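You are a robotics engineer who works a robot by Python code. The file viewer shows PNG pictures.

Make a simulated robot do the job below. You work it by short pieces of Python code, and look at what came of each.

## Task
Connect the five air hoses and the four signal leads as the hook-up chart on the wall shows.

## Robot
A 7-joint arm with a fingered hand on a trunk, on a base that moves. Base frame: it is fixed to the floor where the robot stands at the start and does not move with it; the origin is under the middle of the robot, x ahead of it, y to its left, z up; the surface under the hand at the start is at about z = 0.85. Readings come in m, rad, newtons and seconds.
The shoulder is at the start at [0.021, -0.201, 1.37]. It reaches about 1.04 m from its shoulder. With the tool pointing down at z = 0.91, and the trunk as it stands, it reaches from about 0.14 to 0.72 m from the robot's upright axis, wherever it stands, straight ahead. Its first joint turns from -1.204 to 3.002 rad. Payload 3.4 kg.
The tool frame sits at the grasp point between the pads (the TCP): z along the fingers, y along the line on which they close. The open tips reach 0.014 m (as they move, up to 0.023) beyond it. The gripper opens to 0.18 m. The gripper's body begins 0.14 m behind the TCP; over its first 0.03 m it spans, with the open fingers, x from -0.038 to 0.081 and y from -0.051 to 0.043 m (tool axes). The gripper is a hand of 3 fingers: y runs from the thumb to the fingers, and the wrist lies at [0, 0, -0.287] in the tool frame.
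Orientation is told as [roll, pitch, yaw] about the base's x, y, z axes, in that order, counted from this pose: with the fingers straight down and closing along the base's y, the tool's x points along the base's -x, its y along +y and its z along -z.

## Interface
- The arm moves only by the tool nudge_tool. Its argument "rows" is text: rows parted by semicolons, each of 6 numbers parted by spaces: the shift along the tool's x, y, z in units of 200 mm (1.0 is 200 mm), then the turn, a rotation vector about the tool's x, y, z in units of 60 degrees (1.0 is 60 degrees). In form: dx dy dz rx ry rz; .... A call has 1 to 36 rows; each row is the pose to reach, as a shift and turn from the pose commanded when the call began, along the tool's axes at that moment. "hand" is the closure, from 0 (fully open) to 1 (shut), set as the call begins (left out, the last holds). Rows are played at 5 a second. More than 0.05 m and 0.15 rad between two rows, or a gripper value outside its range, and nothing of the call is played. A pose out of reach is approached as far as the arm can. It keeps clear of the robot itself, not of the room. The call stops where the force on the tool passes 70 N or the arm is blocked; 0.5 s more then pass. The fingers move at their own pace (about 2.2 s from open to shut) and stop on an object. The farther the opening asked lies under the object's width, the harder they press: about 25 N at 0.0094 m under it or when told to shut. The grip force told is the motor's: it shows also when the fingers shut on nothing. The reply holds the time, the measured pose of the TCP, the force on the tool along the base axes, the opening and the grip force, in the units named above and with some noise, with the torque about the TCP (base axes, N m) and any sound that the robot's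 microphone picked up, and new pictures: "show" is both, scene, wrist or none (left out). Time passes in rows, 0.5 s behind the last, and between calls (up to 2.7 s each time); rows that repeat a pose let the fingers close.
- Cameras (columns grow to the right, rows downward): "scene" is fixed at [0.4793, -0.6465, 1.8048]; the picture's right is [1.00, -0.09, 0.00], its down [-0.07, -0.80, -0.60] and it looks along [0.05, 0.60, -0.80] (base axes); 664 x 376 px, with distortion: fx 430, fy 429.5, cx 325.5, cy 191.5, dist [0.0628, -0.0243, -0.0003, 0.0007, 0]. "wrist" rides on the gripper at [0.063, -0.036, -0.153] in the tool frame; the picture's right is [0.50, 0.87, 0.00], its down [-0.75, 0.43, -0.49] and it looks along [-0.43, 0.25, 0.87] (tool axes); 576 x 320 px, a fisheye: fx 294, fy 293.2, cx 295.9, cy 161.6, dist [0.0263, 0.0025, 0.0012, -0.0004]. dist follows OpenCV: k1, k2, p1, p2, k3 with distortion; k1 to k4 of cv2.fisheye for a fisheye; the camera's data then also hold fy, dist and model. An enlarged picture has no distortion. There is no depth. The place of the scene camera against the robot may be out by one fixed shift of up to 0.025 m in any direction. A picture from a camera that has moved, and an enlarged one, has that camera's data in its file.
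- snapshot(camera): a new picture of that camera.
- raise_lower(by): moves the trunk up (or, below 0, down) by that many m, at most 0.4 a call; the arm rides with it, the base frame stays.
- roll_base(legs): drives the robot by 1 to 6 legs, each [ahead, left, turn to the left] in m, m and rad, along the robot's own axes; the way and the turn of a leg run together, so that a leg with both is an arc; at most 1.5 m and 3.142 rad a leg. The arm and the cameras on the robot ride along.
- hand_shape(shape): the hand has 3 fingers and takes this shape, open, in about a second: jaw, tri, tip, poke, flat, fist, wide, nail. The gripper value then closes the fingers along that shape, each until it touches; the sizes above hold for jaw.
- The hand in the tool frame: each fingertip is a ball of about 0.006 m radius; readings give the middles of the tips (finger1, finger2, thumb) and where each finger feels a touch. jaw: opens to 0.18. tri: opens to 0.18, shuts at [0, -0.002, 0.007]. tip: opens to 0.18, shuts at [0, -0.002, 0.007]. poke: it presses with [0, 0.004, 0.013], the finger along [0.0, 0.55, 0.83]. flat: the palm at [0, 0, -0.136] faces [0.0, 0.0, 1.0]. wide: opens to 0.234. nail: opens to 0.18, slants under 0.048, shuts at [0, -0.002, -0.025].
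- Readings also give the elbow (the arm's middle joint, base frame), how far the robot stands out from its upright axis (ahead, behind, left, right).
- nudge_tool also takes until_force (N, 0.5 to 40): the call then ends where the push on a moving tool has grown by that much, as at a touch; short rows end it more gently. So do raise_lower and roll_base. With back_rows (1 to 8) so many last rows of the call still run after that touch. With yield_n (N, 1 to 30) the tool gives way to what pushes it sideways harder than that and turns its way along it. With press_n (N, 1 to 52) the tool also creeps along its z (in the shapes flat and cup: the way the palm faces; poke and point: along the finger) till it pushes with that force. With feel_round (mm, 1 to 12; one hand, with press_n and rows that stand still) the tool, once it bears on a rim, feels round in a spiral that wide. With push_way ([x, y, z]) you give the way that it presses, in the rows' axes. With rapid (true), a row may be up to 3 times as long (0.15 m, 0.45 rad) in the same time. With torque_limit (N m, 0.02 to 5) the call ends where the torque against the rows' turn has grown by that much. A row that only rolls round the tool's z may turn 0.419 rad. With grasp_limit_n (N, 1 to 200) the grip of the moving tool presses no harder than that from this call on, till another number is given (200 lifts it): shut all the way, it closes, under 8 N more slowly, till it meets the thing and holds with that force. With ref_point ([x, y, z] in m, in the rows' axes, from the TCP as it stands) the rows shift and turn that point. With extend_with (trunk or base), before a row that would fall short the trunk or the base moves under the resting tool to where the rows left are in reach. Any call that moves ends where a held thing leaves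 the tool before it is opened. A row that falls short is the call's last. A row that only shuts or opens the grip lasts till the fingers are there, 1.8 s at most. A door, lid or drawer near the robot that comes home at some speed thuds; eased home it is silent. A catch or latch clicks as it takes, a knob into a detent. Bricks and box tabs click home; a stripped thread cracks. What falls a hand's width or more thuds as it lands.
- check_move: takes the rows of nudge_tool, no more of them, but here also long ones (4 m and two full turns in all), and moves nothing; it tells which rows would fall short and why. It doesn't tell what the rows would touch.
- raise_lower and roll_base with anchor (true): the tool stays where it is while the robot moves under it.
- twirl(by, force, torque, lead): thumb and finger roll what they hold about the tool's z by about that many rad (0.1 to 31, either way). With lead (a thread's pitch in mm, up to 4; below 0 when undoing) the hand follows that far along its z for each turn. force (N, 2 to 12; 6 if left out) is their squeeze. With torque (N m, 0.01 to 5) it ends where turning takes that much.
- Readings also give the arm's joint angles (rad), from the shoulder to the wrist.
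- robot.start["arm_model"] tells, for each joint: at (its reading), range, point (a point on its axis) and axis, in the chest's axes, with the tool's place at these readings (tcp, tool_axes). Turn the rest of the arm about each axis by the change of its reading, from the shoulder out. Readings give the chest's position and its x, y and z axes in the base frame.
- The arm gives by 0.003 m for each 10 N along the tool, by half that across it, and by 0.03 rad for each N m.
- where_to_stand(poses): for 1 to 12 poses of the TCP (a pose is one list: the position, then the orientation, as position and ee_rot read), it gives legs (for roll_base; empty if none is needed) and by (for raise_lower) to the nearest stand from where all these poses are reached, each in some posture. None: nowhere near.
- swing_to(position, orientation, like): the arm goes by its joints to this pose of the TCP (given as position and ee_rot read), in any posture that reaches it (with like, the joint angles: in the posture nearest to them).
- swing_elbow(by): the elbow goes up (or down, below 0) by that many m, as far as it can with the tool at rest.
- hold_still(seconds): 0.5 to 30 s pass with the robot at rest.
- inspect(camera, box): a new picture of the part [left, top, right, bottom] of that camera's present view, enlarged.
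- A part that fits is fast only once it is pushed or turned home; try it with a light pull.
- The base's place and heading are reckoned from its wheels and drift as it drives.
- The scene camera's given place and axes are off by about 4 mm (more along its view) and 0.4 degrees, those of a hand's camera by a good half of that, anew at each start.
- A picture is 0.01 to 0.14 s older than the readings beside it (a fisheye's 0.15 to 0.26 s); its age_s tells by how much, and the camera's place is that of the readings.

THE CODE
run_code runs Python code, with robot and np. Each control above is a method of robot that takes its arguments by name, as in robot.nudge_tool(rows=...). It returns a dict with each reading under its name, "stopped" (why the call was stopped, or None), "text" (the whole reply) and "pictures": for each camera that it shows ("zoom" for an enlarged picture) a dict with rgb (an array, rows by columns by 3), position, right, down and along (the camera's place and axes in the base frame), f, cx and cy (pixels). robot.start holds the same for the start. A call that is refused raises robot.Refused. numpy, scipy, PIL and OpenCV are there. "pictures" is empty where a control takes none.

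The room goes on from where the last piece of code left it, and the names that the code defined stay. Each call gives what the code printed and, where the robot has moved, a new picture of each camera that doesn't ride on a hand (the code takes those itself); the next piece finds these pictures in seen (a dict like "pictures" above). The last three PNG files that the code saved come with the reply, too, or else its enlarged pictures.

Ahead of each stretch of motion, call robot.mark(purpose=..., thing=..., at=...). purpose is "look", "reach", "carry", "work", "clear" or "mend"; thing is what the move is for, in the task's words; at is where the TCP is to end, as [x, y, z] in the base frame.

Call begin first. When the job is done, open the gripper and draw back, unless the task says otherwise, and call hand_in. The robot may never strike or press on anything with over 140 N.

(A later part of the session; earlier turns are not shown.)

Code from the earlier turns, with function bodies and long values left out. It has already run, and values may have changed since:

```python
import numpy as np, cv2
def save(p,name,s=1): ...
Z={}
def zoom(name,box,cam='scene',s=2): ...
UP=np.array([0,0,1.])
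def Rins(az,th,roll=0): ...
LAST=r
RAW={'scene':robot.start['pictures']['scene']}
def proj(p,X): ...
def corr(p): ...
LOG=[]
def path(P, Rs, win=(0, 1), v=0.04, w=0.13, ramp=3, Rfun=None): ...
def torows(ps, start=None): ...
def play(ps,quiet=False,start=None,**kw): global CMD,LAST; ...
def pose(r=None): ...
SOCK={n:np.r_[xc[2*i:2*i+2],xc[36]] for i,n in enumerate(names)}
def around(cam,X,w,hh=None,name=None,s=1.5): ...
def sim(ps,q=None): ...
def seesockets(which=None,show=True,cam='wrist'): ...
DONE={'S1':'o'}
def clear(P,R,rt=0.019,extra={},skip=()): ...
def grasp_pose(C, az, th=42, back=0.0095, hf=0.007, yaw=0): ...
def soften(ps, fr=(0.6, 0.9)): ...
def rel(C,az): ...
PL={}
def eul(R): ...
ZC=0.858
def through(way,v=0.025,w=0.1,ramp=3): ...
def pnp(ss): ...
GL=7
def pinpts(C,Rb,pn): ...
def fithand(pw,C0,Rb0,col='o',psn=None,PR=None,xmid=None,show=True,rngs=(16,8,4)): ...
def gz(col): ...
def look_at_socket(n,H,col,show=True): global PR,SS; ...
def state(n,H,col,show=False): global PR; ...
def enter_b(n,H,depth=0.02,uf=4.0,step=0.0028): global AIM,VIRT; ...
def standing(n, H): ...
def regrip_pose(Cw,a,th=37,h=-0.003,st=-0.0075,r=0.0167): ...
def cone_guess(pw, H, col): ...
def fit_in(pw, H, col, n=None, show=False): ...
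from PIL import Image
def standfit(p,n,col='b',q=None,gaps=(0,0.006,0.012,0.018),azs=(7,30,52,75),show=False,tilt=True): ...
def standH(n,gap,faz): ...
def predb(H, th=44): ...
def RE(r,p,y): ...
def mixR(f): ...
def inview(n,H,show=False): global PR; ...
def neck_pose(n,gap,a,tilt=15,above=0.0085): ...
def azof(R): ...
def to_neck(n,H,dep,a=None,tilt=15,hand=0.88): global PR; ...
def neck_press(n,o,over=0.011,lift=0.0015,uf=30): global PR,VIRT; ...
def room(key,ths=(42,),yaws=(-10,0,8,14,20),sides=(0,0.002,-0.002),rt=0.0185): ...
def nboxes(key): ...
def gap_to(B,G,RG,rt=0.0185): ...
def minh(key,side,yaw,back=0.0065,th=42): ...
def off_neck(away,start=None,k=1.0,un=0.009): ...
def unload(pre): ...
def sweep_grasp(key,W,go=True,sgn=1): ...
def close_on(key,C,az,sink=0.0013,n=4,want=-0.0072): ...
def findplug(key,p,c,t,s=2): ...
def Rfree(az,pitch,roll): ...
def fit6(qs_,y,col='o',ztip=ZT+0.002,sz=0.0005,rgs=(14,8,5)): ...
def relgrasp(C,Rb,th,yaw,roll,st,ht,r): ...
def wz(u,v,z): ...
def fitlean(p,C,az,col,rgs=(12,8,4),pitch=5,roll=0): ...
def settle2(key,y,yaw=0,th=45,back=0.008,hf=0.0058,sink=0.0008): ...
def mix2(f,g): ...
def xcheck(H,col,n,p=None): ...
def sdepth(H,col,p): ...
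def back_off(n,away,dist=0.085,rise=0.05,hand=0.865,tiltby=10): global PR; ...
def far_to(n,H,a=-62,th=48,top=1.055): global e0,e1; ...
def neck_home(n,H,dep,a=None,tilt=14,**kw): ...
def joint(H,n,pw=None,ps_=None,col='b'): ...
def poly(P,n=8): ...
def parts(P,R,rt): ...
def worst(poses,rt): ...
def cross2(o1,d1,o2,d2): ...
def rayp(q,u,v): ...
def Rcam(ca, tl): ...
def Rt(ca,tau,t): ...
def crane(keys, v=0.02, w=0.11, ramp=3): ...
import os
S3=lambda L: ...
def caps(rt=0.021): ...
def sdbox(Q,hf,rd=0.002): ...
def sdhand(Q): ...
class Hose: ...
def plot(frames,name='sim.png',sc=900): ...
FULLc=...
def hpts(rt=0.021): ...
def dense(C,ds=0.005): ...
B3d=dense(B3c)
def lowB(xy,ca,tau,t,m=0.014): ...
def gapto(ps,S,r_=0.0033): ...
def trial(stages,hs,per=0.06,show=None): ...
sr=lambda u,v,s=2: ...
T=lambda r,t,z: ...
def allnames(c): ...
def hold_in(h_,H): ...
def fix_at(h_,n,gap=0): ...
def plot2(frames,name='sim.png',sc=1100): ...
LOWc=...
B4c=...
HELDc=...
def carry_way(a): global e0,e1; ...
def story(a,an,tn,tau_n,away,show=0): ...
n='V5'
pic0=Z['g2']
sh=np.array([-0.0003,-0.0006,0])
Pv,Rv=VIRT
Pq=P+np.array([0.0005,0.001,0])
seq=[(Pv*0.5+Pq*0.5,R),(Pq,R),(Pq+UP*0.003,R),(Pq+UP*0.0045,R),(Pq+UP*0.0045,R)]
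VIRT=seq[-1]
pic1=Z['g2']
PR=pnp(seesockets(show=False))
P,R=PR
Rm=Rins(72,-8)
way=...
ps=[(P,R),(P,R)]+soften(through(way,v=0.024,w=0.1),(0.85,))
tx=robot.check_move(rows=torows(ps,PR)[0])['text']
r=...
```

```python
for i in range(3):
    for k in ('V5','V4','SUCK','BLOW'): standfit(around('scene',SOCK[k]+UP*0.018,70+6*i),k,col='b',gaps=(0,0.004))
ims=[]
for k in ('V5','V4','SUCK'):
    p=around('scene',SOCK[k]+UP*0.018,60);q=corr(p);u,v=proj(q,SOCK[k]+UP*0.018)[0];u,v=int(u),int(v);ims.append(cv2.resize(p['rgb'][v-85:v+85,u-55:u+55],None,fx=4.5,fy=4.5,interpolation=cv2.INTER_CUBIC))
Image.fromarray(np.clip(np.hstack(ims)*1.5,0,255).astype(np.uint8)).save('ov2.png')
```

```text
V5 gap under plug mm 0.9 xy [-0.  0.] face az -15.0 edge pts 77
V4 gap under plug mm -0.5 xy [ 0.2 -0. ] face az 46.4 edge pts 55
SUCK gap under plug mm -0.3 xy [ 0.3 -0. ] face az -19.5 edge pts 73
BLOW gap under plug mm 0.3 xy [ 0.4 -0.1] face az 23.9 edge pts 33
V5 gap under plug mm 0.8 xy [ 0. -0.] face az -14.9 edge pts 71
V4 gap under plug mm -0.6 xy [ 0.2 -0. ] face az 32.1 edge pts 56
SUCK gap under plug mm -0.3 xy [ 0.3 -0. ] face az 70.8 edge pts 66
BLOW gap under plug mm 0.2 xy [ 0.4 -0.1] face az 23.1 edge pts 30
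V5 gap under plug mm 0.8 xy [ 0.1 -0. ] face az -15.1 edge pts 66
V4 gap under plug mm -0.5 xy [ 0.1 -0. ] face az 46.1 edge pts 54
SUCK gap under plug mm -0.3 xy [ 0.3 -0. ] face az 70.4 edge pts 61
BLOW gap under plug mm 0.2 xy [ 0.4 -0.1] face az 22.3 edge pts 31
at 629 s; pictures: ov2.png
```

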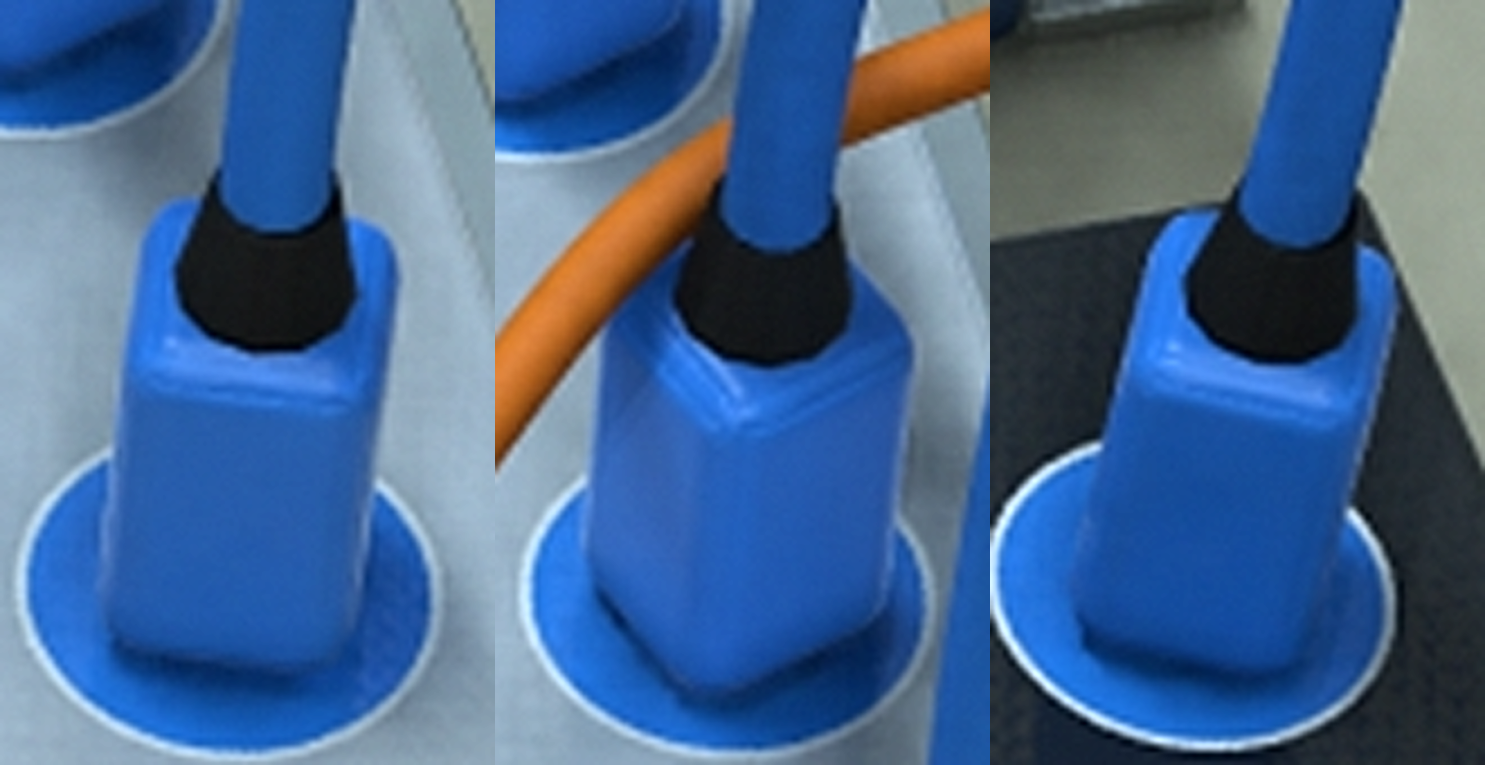

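```python
import glob
fs=sorted(glob.glob('*.png'),key=os.path.getmtime);print(len(fs),fs[-30:])
for k,p in Z.items():
    try:
        if np.linalg.norm(np.array(p['position'])-np.array([0.4793,-0.6465,1.8048]))<0.01:
            u,v=proj(corr(p),SOCK['V5']+UP*0.018)[0];print(k,round(p['f']),round(u),round(v))
    except Exception as e: pass
for r_ in LOG:
    if r_['gripper_force']>8 and r_['force'][2]>12 and r_['time']>330: print(r_['time'],r_['force'],r_.get('heard'),r_.get('touch'),r_['fingertips'])
```

```text
45 ['v2tips.png', 'v2sock.png', 'f1w.png', 'cmp.png', 'f1s.png', 'arcs.png', 'f2w.png', 'f2s.png', 'cal.png', 'socks.png', 'x.png', 'h3.png', 'sc.png', 'wr.png', 'z1.png.png', 'h1.png', 'w2.png', 'z3.png', 's.png', 'g3.png', 'g1.png', 'ov3.png', 'sim.png', 'ov.png', 'h2.png', 'g2.png', 'z1.png', 'z2.png', 'w.png', 'ov2.png']
chart 817 96 288
near 2608 740 -643
far 2602 848 370
b1 2604 287 395
b2 2609 197 110
b3 2027 110 -150
f3 2406 1067 -698
base1 551 477 132
h1 4053 732 623
nearo 3186 425 -748
h2 3576 328 202
f1s 6290 763 -1559
f1s_b 6290 763 -1559
f2s 6802 483 -1654
hold0s 4095 546 -968
hold1s 4655 499 -1003
h3 812 319 156
z1.png 1081 351 108
z1 1436 285 277
z2 2388 667 -507
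z3 1158 366 143
342.2 [-2.6, 0.8, 16.9] snap [[0.0021, 0.0014, 0.0071], [-0.0044, 0.003, 0.0073], [0.0008, -0.0043, 0.009]] [[0.0061, 0.0022, 0.0076], [-0.008, 0.0054, 0.0072], [-0.0002, -0.0076, 0.0058]]
372.0 [-5.1, -1.3, 14.8] snap [[0.0017, 0.0015, 0.0084], [-0.0043, 0.0029, 0.0083], [0.0, -0.002, 0.0081]] [[0.0057, 0.003, 0.0073], [-0.0075, 0.0057, 0.0075], [-0.0007, -0.0062, 0.006]]
398.2 [-3.2, -0.1, 17.5] snap [[0.0024, 0.0016, 0.0084], [-0.0042, 0.0037, 0.0077], [-0.0018, -0.0007, 0.0082]] [[0.0066, 0.0032, 0.0069], [-0.0077, 0.0061, 0.0081], [0.0005, -0.0045, 0.0064]]
457.6 [-0.7, 2.0, 16.7] snap [[0.001, 0.0027, 0.0069], [-0.0064, 0.0031, 0.0066], [-0.0008, -0.0033, 0.0086]] [[0.0049, 0.0025, 0.0066], [-0.009, 0.0045, 0.0069], [-0.0004, -0.0066, 0.0047]]
480.1 [-3.7, 1.3, 17.9] snap [[0.0016, 0.0032, 0.0087], [-0.005, 0.004, 0.0087], [-0.0013, 0.0002, 0.0082]] [[0.0063, 0.0061, 0.0082], [-0.0087, 0.0053, 0.0078], [-0.0003, -0.0037, 0.0062]]
500.9 [-2.5, 0.5, 20.9] snap [[0.0015, 0.0024, 0.0091], [-0.005, 0.0036, 0.0082], [-0.0005, -0.0025, 0.0076]] [[0.0061, 0.0034, 0.0077], [-0.0072, 0.0059, 0.0073], [-0.0004, -0.0047, 0.0059]]
529.1 [0.6, 1.8, 17.6] snap [[0.002, 0.0024, 0.0086], [-0.0036, 0.0024, 0.0077], [-0.0008, -0.0043, 0.0078]] [[0.0058, 0.0042, 0.0081], [-0.0076, 0.0041, 0.0076], [-0.0002, -0.0066, 0.0065]]
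552.8 [-2.7, 1.2, 20.6] snap [[0.002, 0.0041, 0.0088], [-0.0044, 0.0051, 0.0081], [-0.0014, -0.0004, 0.0079]] [[0.0067, 0.0053, 0.0082], [-0.0083, 0.0071, 0.008], [0.0002, -0.0041, 0.0062]]
576.4 [-4.0, -2.7, 16.1] snap [[0.0026, 0.0014, 0.0087], [-0.004, 0.0023, 0.0073], [-0.0008, -0.0026, 0.0088]] [[0.0064, 0.0018, 0.0082], [-0.0074, 0.0054, 0.0066], [0.0009, -0.0058, 0.0069]]
611.6 [-3.0, 0.3, 17.4] snap [[0.0025, 0.0014, 0.0081], [-0.0036, 0.002, 0.0091], [0.0003, -0.0043, 0.0078]] [[0.0061, 0.0032, 0.0076], [-0.0073, 0.0052, 0.0091], [-0.0005, -0.0068, 0.0056]]
620.8 [-1.4, -3.4, 20.5] None [[0.0032, 0.0027, 0.008], [-0.0032, 0.0023, 0.0087], [0.0, -0.0032, 0.0073]] [[0.0081, 0.0056, 0.0067], [-0.0065, 0.0041, 0.0077], [0.0004, -0.0072, 0.0064]]
622.4 [-1.8, -5.1, 23.5] None [[0.0044, 0.0032, 0.0071], [-0.0028, 0.0015, 0.0084], [0.0, -0.0037, 0.0069]] [[0.0073, 0.0056, 0.0065], [-0.0065, 0.0041, 0.0077], [0.0005, -0.0062, 0.0058]]
at 629 s; pictures: none, as the robot has not moved
```

```python
ims=[]
raw=RAW['scene']
for k in ('z3','h3'):
    p=Z[k];q=corr(p);u,v=proj(q,SOCK['V5']+UP*0.018)[0];hw=p['f']*0.03/1.18
    M=np.array([[240/hw,0,240-u*240/hw],[0,240/hw,330-v*240/hw]]);ims.append(cv2.warpAffine(p['rgb'],M,(480,660),flags=cv2.INTER_CUBIC))
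    print(k);standfit(p,'V5',col='b',gaps=(0,0.004))
p=around('scene',SOCK['V5']+UP*0.018,246);q=corr(p);u,v=proj(q,SOCK['V5']+UP*0.018)[0];hw=p['f']*0.03/1.18
M=np.array([[240/hw,0,240-u*240/hw],[0,240/hw,330-v*240/hw]]);ims.append(cv2.warpAffine(p['rgb'],M,(480,660),flags=cv2.INTER_CUBIC));standfit(p,'V5',col='b',gaps=(0,0.004))
Image.fromarray(np.hstack(ims)).save('ov2.png')
print([(f_,Image.open(f_).size) for f_ in fs[-14:]])
```

```text
z3
V5 gap under plug mm -6.3 xy [-0.  0.] face az 38.4 edge pts 14
h3
V5 not seen
V5 gap under plug mm 0.5 xy [-0.  0.] face az -21.9 edge pts 12
[('w2.png', (1152, 640)), ('z3.png', (1328, 754)), ('s.png', (1328, 752)), ('g3.png', (921, 921)), ('g1.png', (576, 576)), ('ov3.png', (806, 806)), ('sim.png', (1500, 1320)), ('ov.png', (806, 806)), ('h2.png', (996, 565)), ('g2.png', (806, 806)), ('z1.png', (1328, 754)), ('z2.png', (996, 565)), ('w.png', (1152, 640)), ('ov2.png', (1440, 660))]
at 629 s; pictures: ov2.png
```

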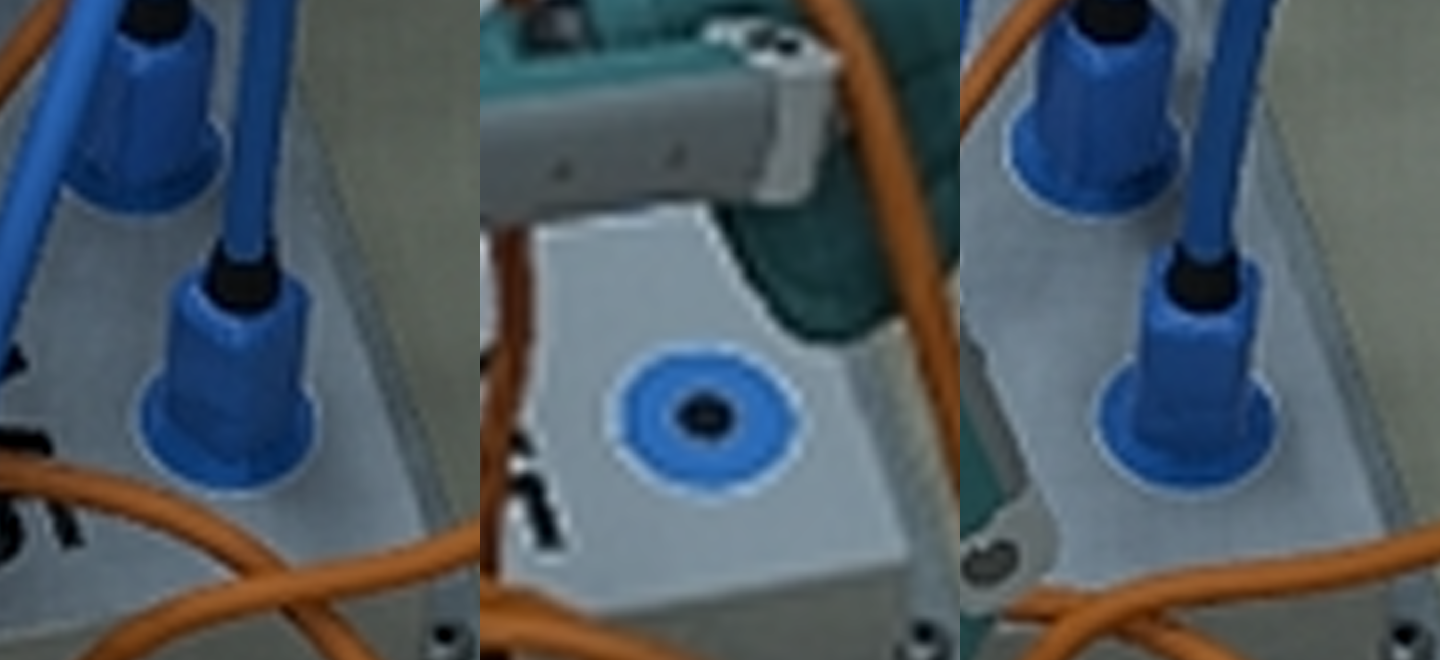

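```python
def conez(p,k):
    q=corr(p);u,v=proj(q,SOCK[k]+UP*0.028)[0];s_=8000/(p['f']/1.18)
    M=np.array([[s_,0,80-u*s_],[0,s_,80-v*s_]]);im=cv2.warpAffine(p['rgb'],M,(160,160),flags=cv2.INTER_CUBIC).astype(float)
    b=im[:,70:92,2].mean(1);i0=np.argmin(cv2.GaussianBlur(b[:,None],(0,0),5)[40:120,0])+40;lo=b[i0]
    def edge(dr):
        hi=np.median(b[i0+dr*38-4:i0+dr*38+4]);i=i0
        while b[i]<(lo+hi)/2: i+=dr
        return i-dr*(b[i]-(lo+hi)/2)/(b[i]-b[i-dr])
    return round(edge(-1)/4.9,2),round(edge(1)/4.9,2)
for nm_,p in [('then',Z['z3'])]+[('now',around('scene',SOCK['V5']+UP*0.018,246+2*i)) for i in range(3)]+[('now big',around('scene',SOCK['V5']+UP*0.03,70))]:
    try: print(nm_,'V5',conez(p,'V5'),'V4',conez(p,'V4'))
    except Exception as e: print(nm_,e)
for k in ('V1','V2','V3','V4','V5','SUCK','BLOW','OPEN','SHUT'):
    try: print(k,conez(around('scene',SOCK[k]+UP*0.02,70),k))
    except Exception as e: print(k,e)
```

```text
then V5 (np.float64(12.78), np.float64(23.73)) V4 (np.float64(13.88), np.float64(24.34))
now V5 (np.float64(12.74), np.float64(23.36)) V4 (np.float64(14.03), np.float64(24.2))
now V5 (np.float64(12.79), np.float64(23.58)) V4 (np.float64(14.2), np.float64(24.36))
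now V5 (np.float64(12.69), np.float64(23.18)) V4 (np.float64(14.05), np.float64(24.45))
now big V5 (np.float64(12.99), np.float64(23.93)) V4 (np.float64(14.34), np.float64(24.98))
V1 (np.float64(12.79), np.float64(23.95))
V2 (np.float64(13.37), np.float64(23.97))
V3 (np.float64(13.65), np.float64(24.61))
V4 (np.float64(14.4), np.float64(24.99))
V5 (np.float64(12.89), np.float64(23.77))
SUCK (np.float64(13.85), np.float64(24.79))
BLOW (np.float64(21.74), np.float64(24.63))
OPEN (np.float64(17.97), np.float64(24.14))
SHUT (np.float64(13.03), np.float64(23.85))
at 629 s; pictures: 2857_zoom.png, 2858_zoom.png, 2859_zoom.png
```

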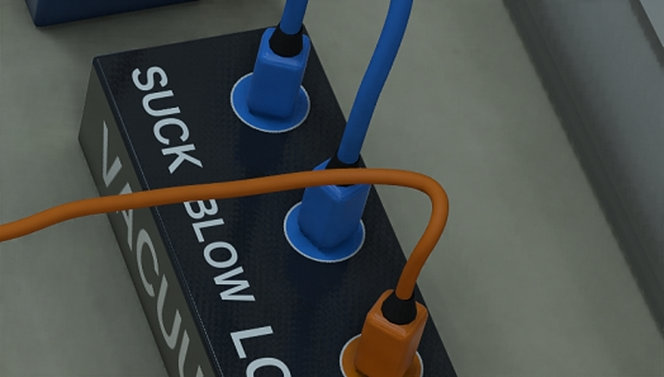

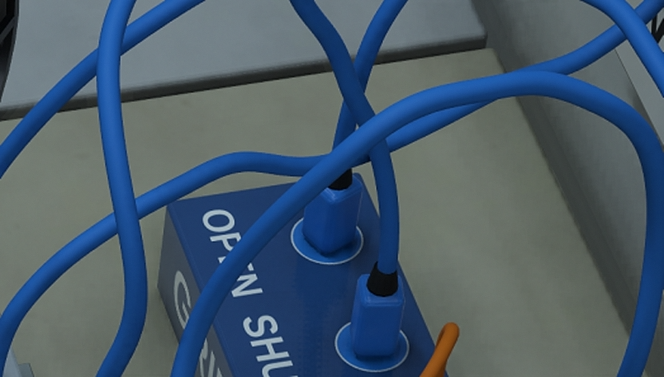

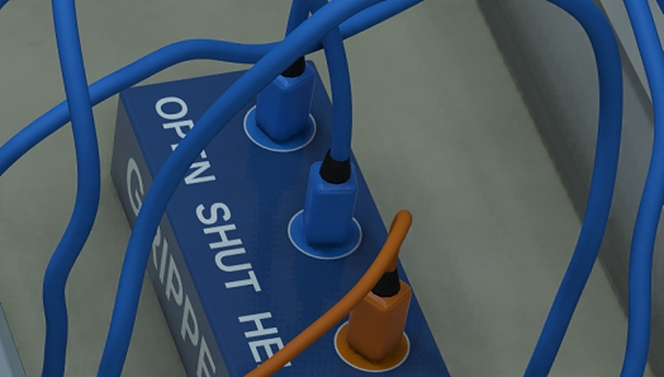

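```python
print([(r_['time'],r_['heard']) for r_ in LOG if r_.get('heard') and r_['heard']!='snap'])
for r_ in LOG:
    if 18<r_['time']<52 or 322<r_['time']<347: print(r_['time'],r_['position'],r_['force'],r_['gripper_force'],r_.get('heard'),(r_['stopped'] or '')[:30])
print([r_['text'] for r_ in LOG if 'pop' in str(r_.get('heard'))][-1][-500:])
```

```text
[(131.9, 'pop'), (404.2, 'pop'), (578.9, 'pop')]
19.0 [0.5828, -0.2578, 0.9196] [-0.3, -0.1, -1.0] 25.5 None 
22.8 [0.681, -0.0843, 0.9312] [0.1, -0.6, -0.7] 15.8 None 
25.4 [0.68, -0.0884, 0.9153] [0.6, 0.2, 1.7] 15.8 None stopped in row 11: the force o
27.8 [0.6812, -0.0889, 0.9062] [-0.3, -2.4, 14.4] 16.4 snap 
28.9 [0.6797, -0.0883, 0.91] [0.7, 0.3, -3.8] 15.8 None 
30.8 [0.6845, -0.1147, 0.9736] [0.2, 0.7, 0.7] 0.1 None 
35.4 [0.6436, -0.2923, 0.8713] [0.4, -0.3, -0.3] 0.1 None 
37.9 [0.5942, -0.2829, 0.8728] [0.7, 0.2, -0.3] 0.1 None 
39.2 [0.5887, -0.2723, 0.8706] [0.2, 0.0, 0.1] 0.1 None 
40.3 [0.5912, -0.2703, 0.8691] [1.1, -0.3, 0.3] 0.1 None 
42.6 [0.5919, -0.2702, 0.8706] [0.1, -0.8, 2.5] 15.9 None 
46.6 [0.6845, -0.1305, 0.9344] [-0.5, 0.2, -0.1] 15.4 None 
48.1 [0.6865, -0.1323, 0.9189] [0.1, -0.7, 3.9] 16.3 None 
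50.1 [0.6879, -0.1317, 0.9113] [-0.2, 0.1, -2.7] 15.7 snap 
322.3 [0.6603, 0.0598, 0.9322] [-0.1, 0.1, 0.3] 0.1 None 
323.0 [0.6609, 0.0592, 0.9316] [0.4, -0.5, 0.5] 0.1 None 
325.4 [0.6596, 0.0627, 0.9167] [-2.7, 1.9, 8.6] 18.1 None 
327.1 [0.6531, 0.0698, 0.9061] [-5.8, 7.1, 1.4] 5.6 None stopped in row 6: the force on
337.4 [0.6665, 0.0493, 0.9384] [0.1, 0.7, -0.3] 0.0 None 
338.2 [0.6648, 0.0534, 0.9425] [-0.3, 0.3, -0.5] 0.0 None 
339.9 [0.6649, 0.0537, 0.9427] [-0.4, -0.4, 2.9] 13.9 None 
342.2 [0.6665, 0.0547, 0.9299] [-2.6, 0.8, 16.9] 16.0 snap 
343.1 [0.6651, 0.0535, 0.9316] [-0.5, 1.2, 2.7] 15.7 None 
344.2 [0.6633, 0.0531, 0.9337] [0.2, 2.1, -0.2] 5.7 None 
345.6 [0.6661, 0.0526, 0.9355] [-1.4, 2.4, -2.0] 4.7 None 
3, 0.0082, 0.0081], [-0.0159, 0.0084, 0.0067], [0.0009, -0.0195, 0.0064]]
joint angles: [1.625, 0.974, -1.787, 1.792, 1.391, -1.201, 0.688]
elbow: [0.3749, -0.277, 1.3818]
joints allow a turn about the tool's z of: [2.269, -3.665]
trunk travel left (down, up): [-0.482, 0.06]
robot x, y, heading: [0.0271, 0.1753, 0.174]
stands out: [0.683, 0.277, 0.265, 0.586]
chest position: [0.0357, 0.1677, 1.376]
chest axes: [[0.985, 0.1724, -0.0051], [-0.1723, 0.985, 0.0051], [0.006, -0.0041, 1.0]]
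heard: pop
at 629 s; pictures: none, as the robot has not moved
```

```python
n='V5';P,R=pose();off=np.array([0.0007,0.0016,0.001])
Pn,Rn=neck_pose(n,0.0,80,11);Pn=Pn+off+UP*0.001;e0,e1=np.degrees(eul(R)),np.degrees(eul(Rn))
way=[(P,R),(np.array([0.605,-0.095,1.055]),mixR(0.45)),(np.array([0.668,-0.03,1.025]),mixR(0.9)),(Pn+np.array([0.008,-0.03,0.046]),Rn),(Pn+np.array([0.002,-0.008,0.018]),Rn),(Pn,Rn)]
ps=soften(through(way,v=0.024,w=0.1),(0.6,0.9));tx=robot.check_move(rows=torows(ps)[0])['text']
print(len(ps),tx[:22],gapto(ps,LOWc,0.002),gapto(ps,dense(FULLc),0.002),gapto([(Pn-UP*0.016,Rn)],LOWc,0.002),gapto([(Pn-UP*0.016,Rn)],HELDc,0.002),clear(Pn-UP*0.016,Rn,0.021,skip=('V5',)))
if 'every row' in tx:
    robot.mark(purpose='reach',thing='air hose plug in V5, for a light pull',at=ps[-1][0].round(4).tolist())
    r=play(ps,hand=0.855,show='wrist',quiet=True);print(r['force'],r['width'],r.get('touch'),r.get('heard'),r['stopped'])
    PR=pnp(seesockets(show=False));zoom('g2',[240,85,360,205],'wrist',1.0);H2,d2=fit_in(Z['g2'],standH(n,0,75),'b',n,True)
    around('scene',np.array([0.68,0.05,1.0]),170,name='z1',s=2);save(r['pictures']['wrist'],'w.png',2)
```

```text
17 every row is in reach
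 9 57 3 -9 (np.float64(9.8), 'V')
[0.2, 0.1, -1.1] 0.0261 None None None
pnp [-1.4  0.5 -1.  -2.6  0.3 -0.3] rms 0.74 ['OPEN', 'HELD', 'V5', 'SUCK', 'BLOW', 'LOW', 'S1', 'S2', 'S3', 'FLIP', 'FULL'] dP [ 0.7 -1.4  1.2]
g2 4.64 times; it has an f, cx and cy of its own 1362.8 267.7 369.1 (576, 576, 3)
depth 29.9 body off [0.2 0.3] dir [-0.003 -0.011 -1.   ] tips [[-23.9, -16.3, -8.1], [-23.7, 16.6, -11.4], [-19.0, 2.3, 19.7]] rms 0.29 60 58 27
at 633 s; pictures: scene, ov.png, z1.png, w.png
```

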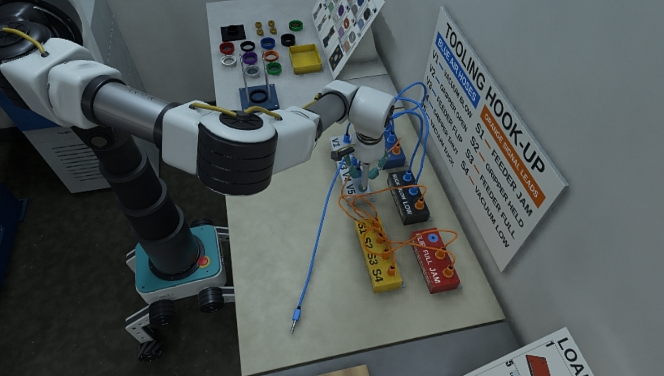

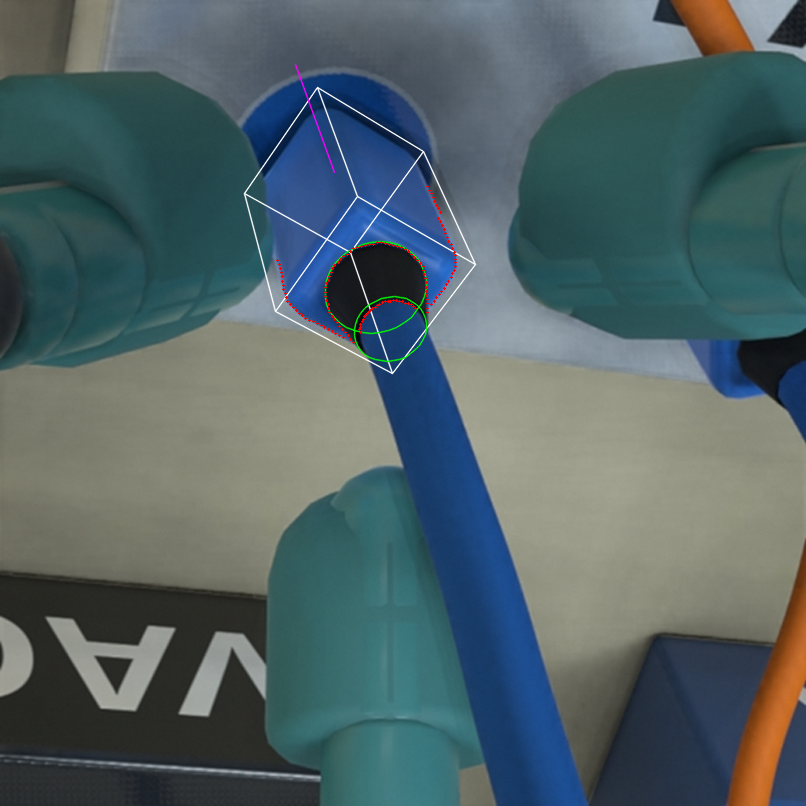

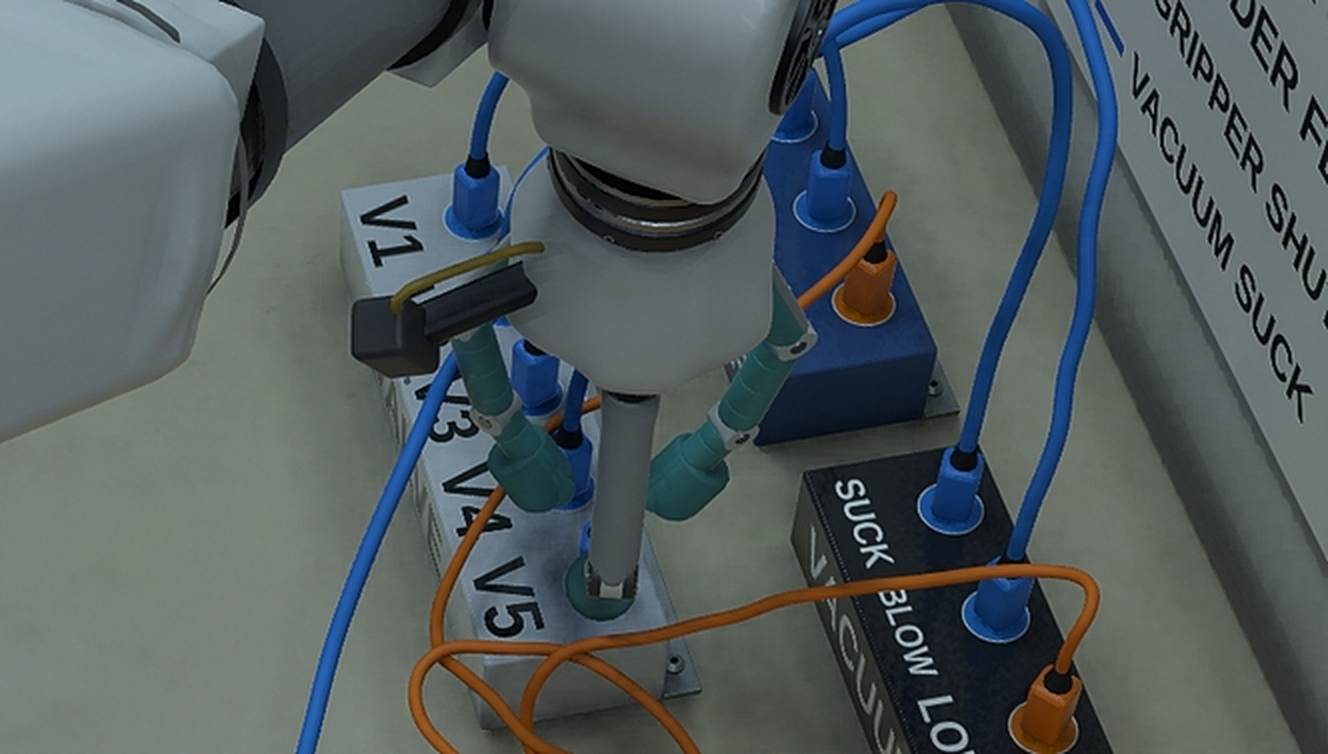

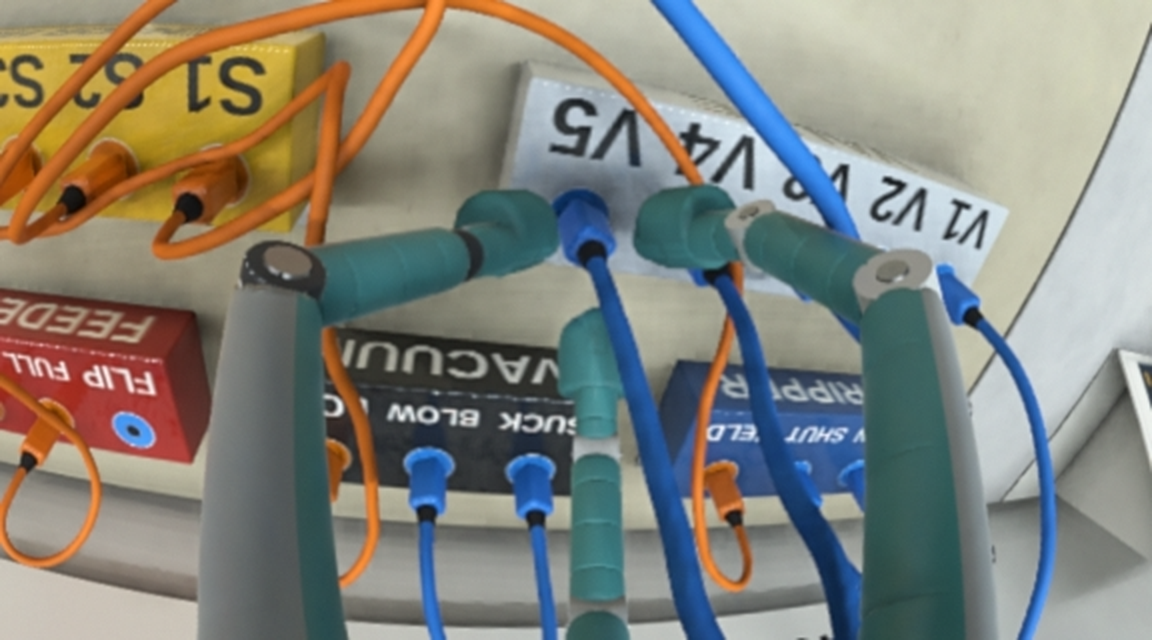

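```python
P,R=PR;pic0=Z['g2'];G=P-UP*0.0165+np.array([0.0002,0.0003,0])
robot.mark(purpose='work',thing='light pull on the air hose plug in V5',at=G.round(4).tolist())
r=play([(P-UP*0.005,R),(P-UP*0.012,R),(G,R)],start=PR,quiet=True);print(r['force'],r.get('touch'))
r=play([(G,R)]*4,start=(G,R),hand=0.982,grasp_limit_n=18,quiet=True,show='wrist');print(r['force'],r['gripper_force'],r['fingertips'],r.get('touch'),r['position'])
zoom('g2',[262,88,332,158],'wrist',1.0);picA=Z['g2']
if r['gripper_force']>10:
    seq=[(G+UP*z,R) for z in (0.0015,0.003,0.004,0.004,0.004)]
    r=play(seq,start=(G,R),quiet=True,show='wrist');VIRT=seq[-1];print(r['force'],r.get('heard'),r['gripper_force'],r['fingertips'],r['position'],[l for l in r['text'].split('\n') if 'mean' in l])
    zoom('g2',[262,88,332,158],'wrist',1.0);Image.fromarray(np.hstack([picA['rgb'],Z['g2']['rgb']])).save('ov2.png');save(r['pictures']['wrist'],'w.png',2)
```

```text
[-0.7, 0.9, 0.3] None
[-1.7, -2.3, 0.8] 18.2 [[0.0103, 0.0052, 0.0068], [-0.0115, 0.0046, 0.007], [0.0005, -0.0101, 0.0067]] [[0.0076, 0.0051, 0.0076], [-0.007, 0.0039, 0.0069], [-0.0007, -0.0072, 0.0078]] [0.6642, 0.0515, 0.9174]
g2 7.31 times; it has an f, cx and cy of its own 2148.7 279.2 577.2 (576, 576, 3)
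[-1.1, -1.5, -7.3] None 17.7 [[0.0103, 0.0052, 0.0068], [-0.0113, 0.0031, 0.0073], [0.0005, -0.0101, 0.0067]] [0.6651, 0.052, 0.917] ['mean force: [-0.99, -2.12, -6.97]']
g2 7.31 times; it has an f, cx and cy of its own 2148.7 279.2 577.2 (576, 576, 3)
at 637 s; pictures: scene, g2.png, ov2.png, w.png
```

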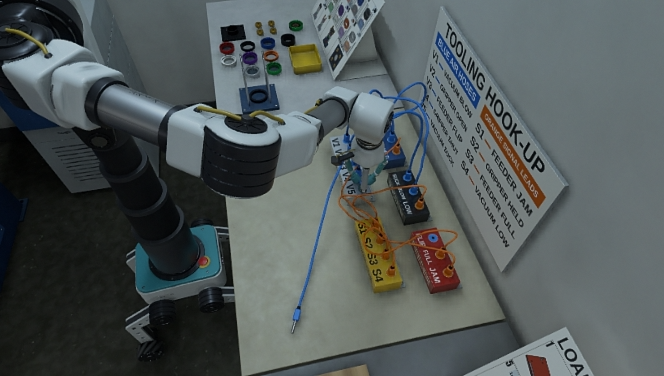

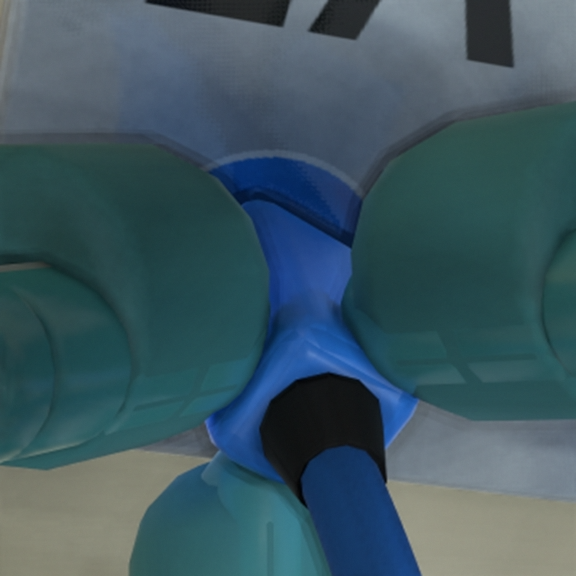

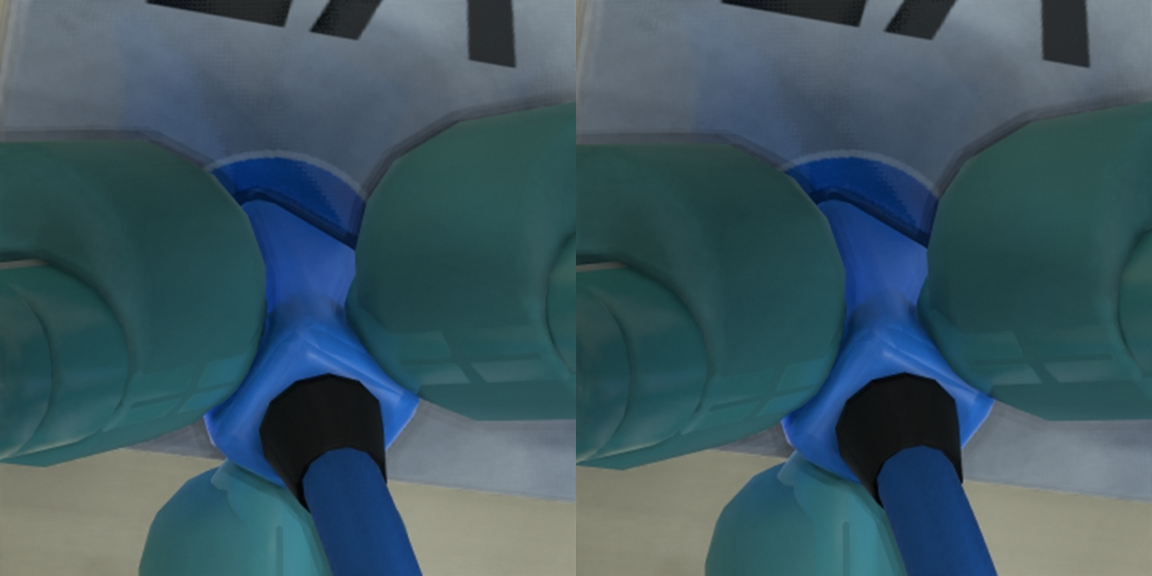

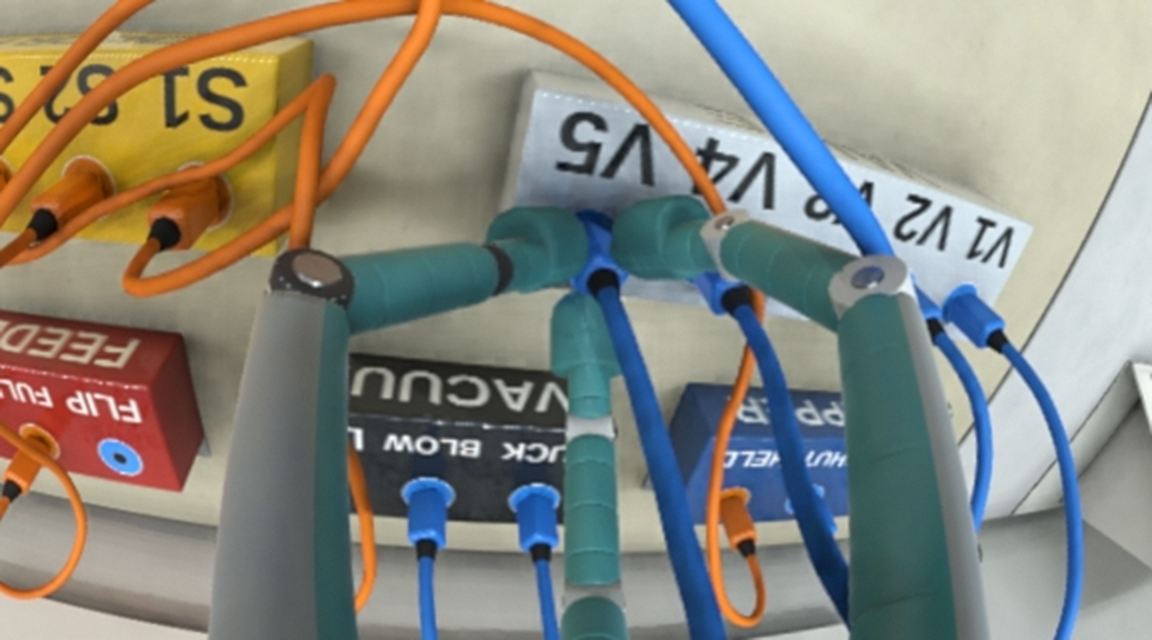

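```python
seq=[(G+UP*0.001,R),(G-UP*0.001,R)]
r=play(seq,start=VIRT,quiet=True);print(r['force'])
ps=[(G,R),(G,R)]+path([G,G+np.array([0,0,0.022]),G+np.array([0.002,-0.008,0.04]),G+np.array([0.007,-0.03,0.066])],[R,R],v=0.016,ramp=2)
robot.mark(purpose='clear',thing='air hose plug in V5',at=ps[-1][0].round(4).tolist())
r=play(ps,start=seq[-1],hand=0.855,grasp_limit_n=GL,show='wrist',quiet=True);print(len(ps),r['force'],r['width'],r.get('touch'),r.get('heard'),r['stopped'])
around('scene',np.array([0.68,0.05,1.0]),170,name='z1',s=2);around('scene',np.array([0.48,-0.26,0.86]),120,name='z2',s=1.5);save(r['pictures']['wrist'],'w.png',2)
```

```text
[-3.1, -3.2, -0.3]
8 [1.0, -0.6, 0.3] 0.026 None None None
at 639 s; pictures: scene, z1.png, z2.png, w.png
```

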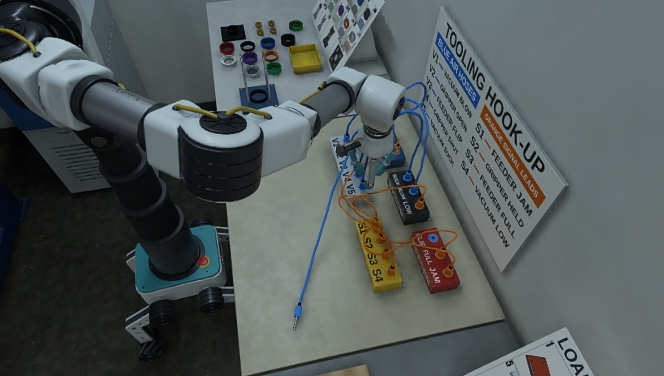

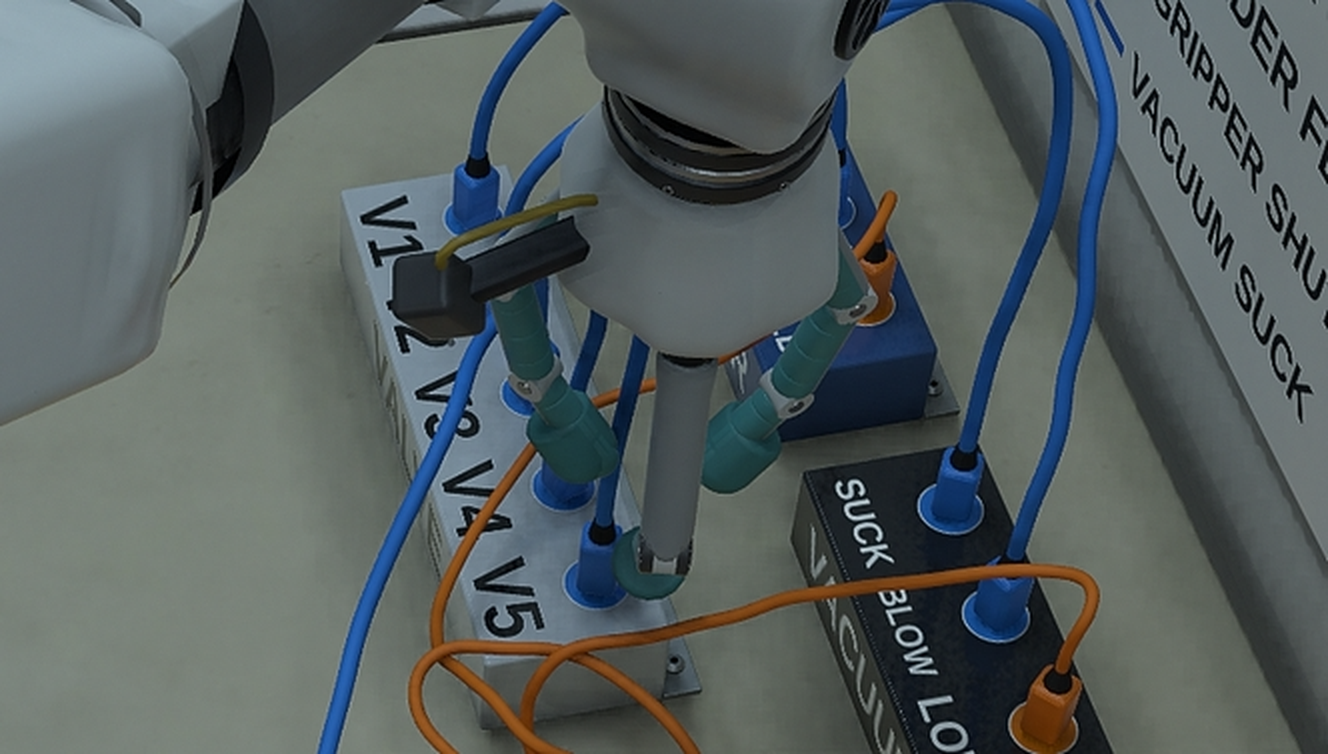

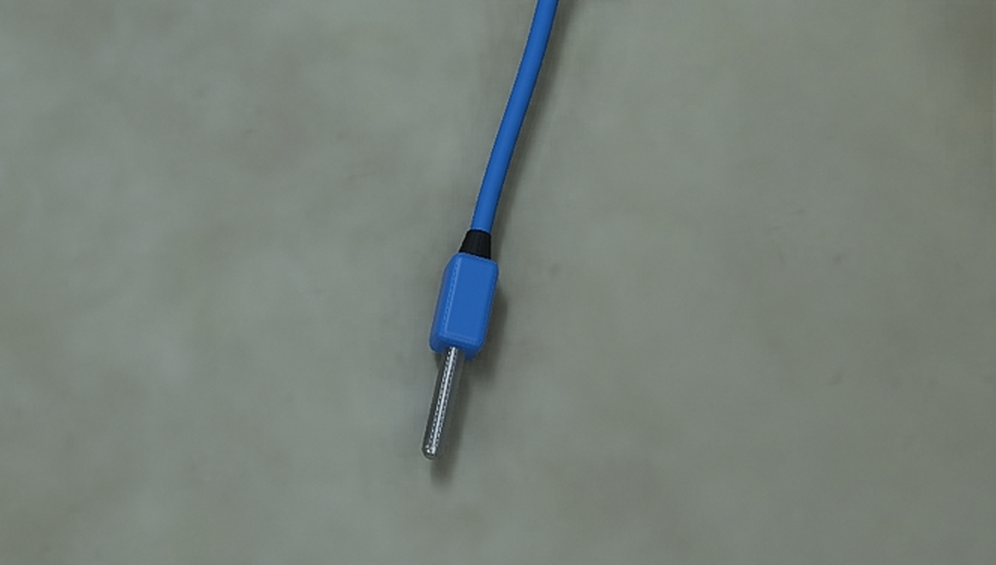

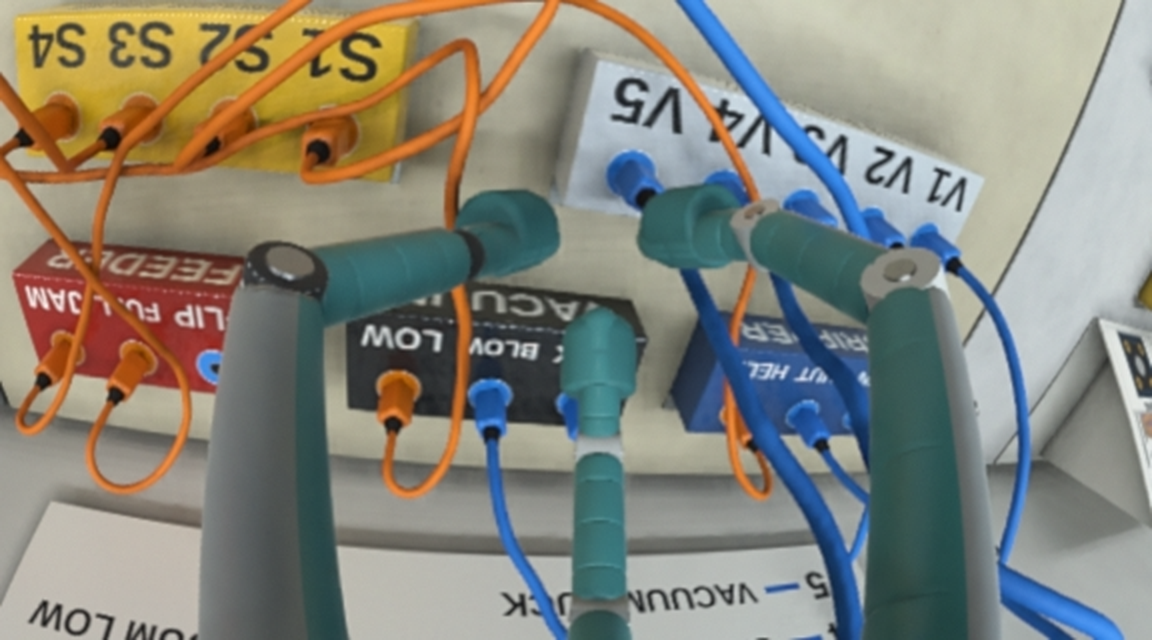

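```python
WFLIP=r['pictures']['wrist']
findplug('B3n',Z['z2'],(465,305),(430,455),s=1.5)
p=around('scene',np.r_[PL['B3n'][0][:2],ZC],60,name='z2',s=1.5)
for ro in (20,-20): y=fitlean(p,*PL['B3n'][:2],'b',roll=ro,pitch=0)
PL['B3n']=(y[:2]+np.array([0.004,-0.002]),y[3]*1000-4,'b')
P,R=pose();G,RG=grasp_pose(*PL['B3n'][:2],45,back=0.010,hf=0.0066);G=G+UP*0.024;e0,e1=np.degrees(eul(R)),np.degrees(eul(RG));print(e0,e1)
way=[(P,R),(np.array([0.66,-0.025,1.025]),mixR(0.05)),(np.array([0.60,-0.095,1.05]),mixR(0.3)),(np.array([0.53,-0.19,1.0]),mixR(0.68)),(G+np.array([0.004,0.012,0.035]),mixR(0.96)),(G,RG)]
ps=soften(through(way,v=0.032,w=0.12),(0.85,));tx=robot.check_move(rows=torows(ps)[0])['text'];s_=sim(ps)
print(len(ps),tx[:22],s_[-1].round(2),s_[:,5].max(),gapto(ps,LOWc,0.002),gapto(ps,dense(FULLc),0.002),gapto(ps[4:],B3d))
```

```text
B3n [ 0.4703 -0.2644] -107.0 1.34 97 moved [-0.5 -0.4]
lean fit [ 0.4704 -0.2647  0.8591] [-105.2    1.2  -16.7] rms 0.19 101 11 0
lean fit [ 0.4704 -0.2647  0.8591] [-105.2    1.2  -16.7] rms 0.19 101 11 0
[ 10.8124   0.1805 -10.4293] [-45.       0.     -19.2202]
17 every row is in reach
 [ 1.57  0.95 -2.4   1.9   1.25 -1.58  0.02  0.    0.38 -0.27  1.35] -1.0658840614032388 15 31 12
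at 639 s; pictures: scene, z2.png, ov.png
```

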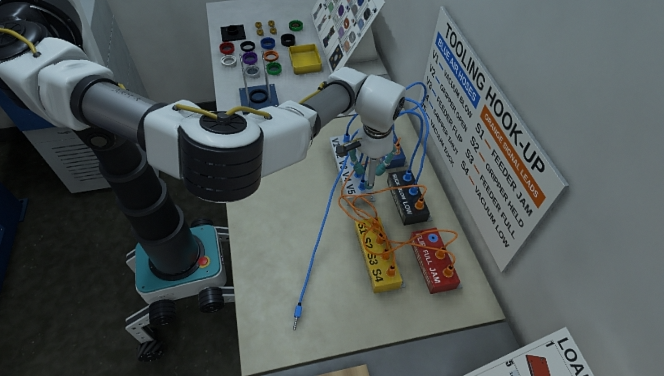

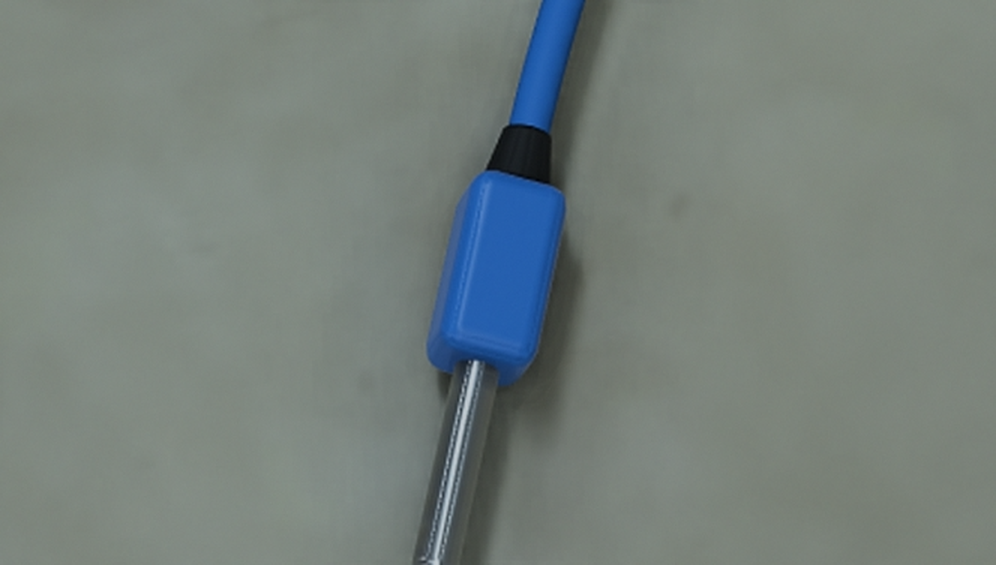

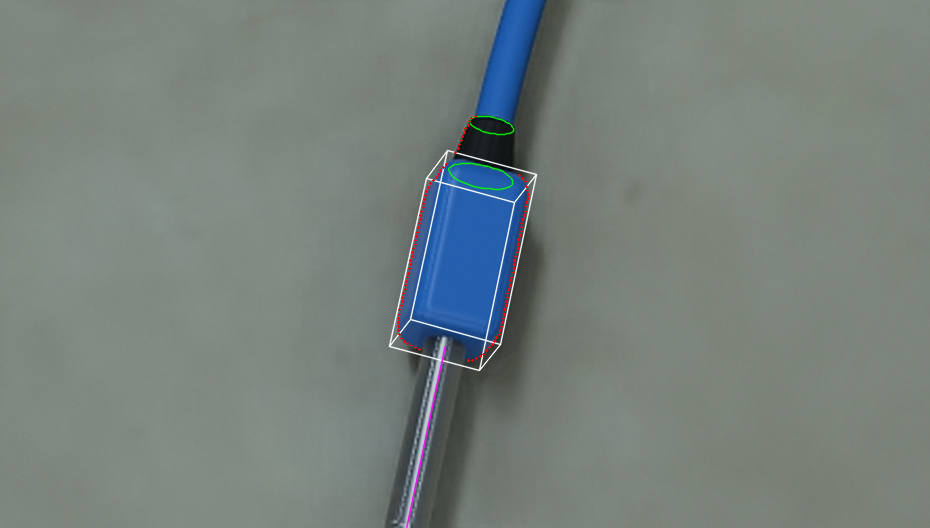

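```python
robot.mark(purpose='reach',thing='loose plug of the V3 air hose',at=G.round(4).tolist())
r=play(ps,hand=0.865,show='wrist',quiet=True);print(r['force'],r['width'],r.get('touch'),r.get('heard'),r['stopped'])
p=around('scene',np.r_[PL['B3n'][0][:2],ZC],60,name='z2',s=1.5)
zoom('g1',[225,75,375,225],'wrist',1.0)
y=fitlean(Z['g1'],*PL['B3n'][:2],'b',rgs=(30,20,12,8,4),pitch=0,roll=0);print(rel(y[:2],y[3]*1000).tolist())
```

```text
[0.2, -0.4, 0.4] 0.0243 None None None
g1 3.66 times; it has an f, cx and cy of its own 1076.2 271.5 334.2 (576, 576, 3)
lean fit [ 0.4716 -0.2642  0.8589] [-105.6   -0.6  -15.3] rms 0.21 73 36 18
[[-8.9, -13.5, 32.0], [-6.5, 19.1, 31.6], [11.8, 0.8, 51.4]]
at 643 s; pictures: scene, z2.png, g1.png, ov.png
```

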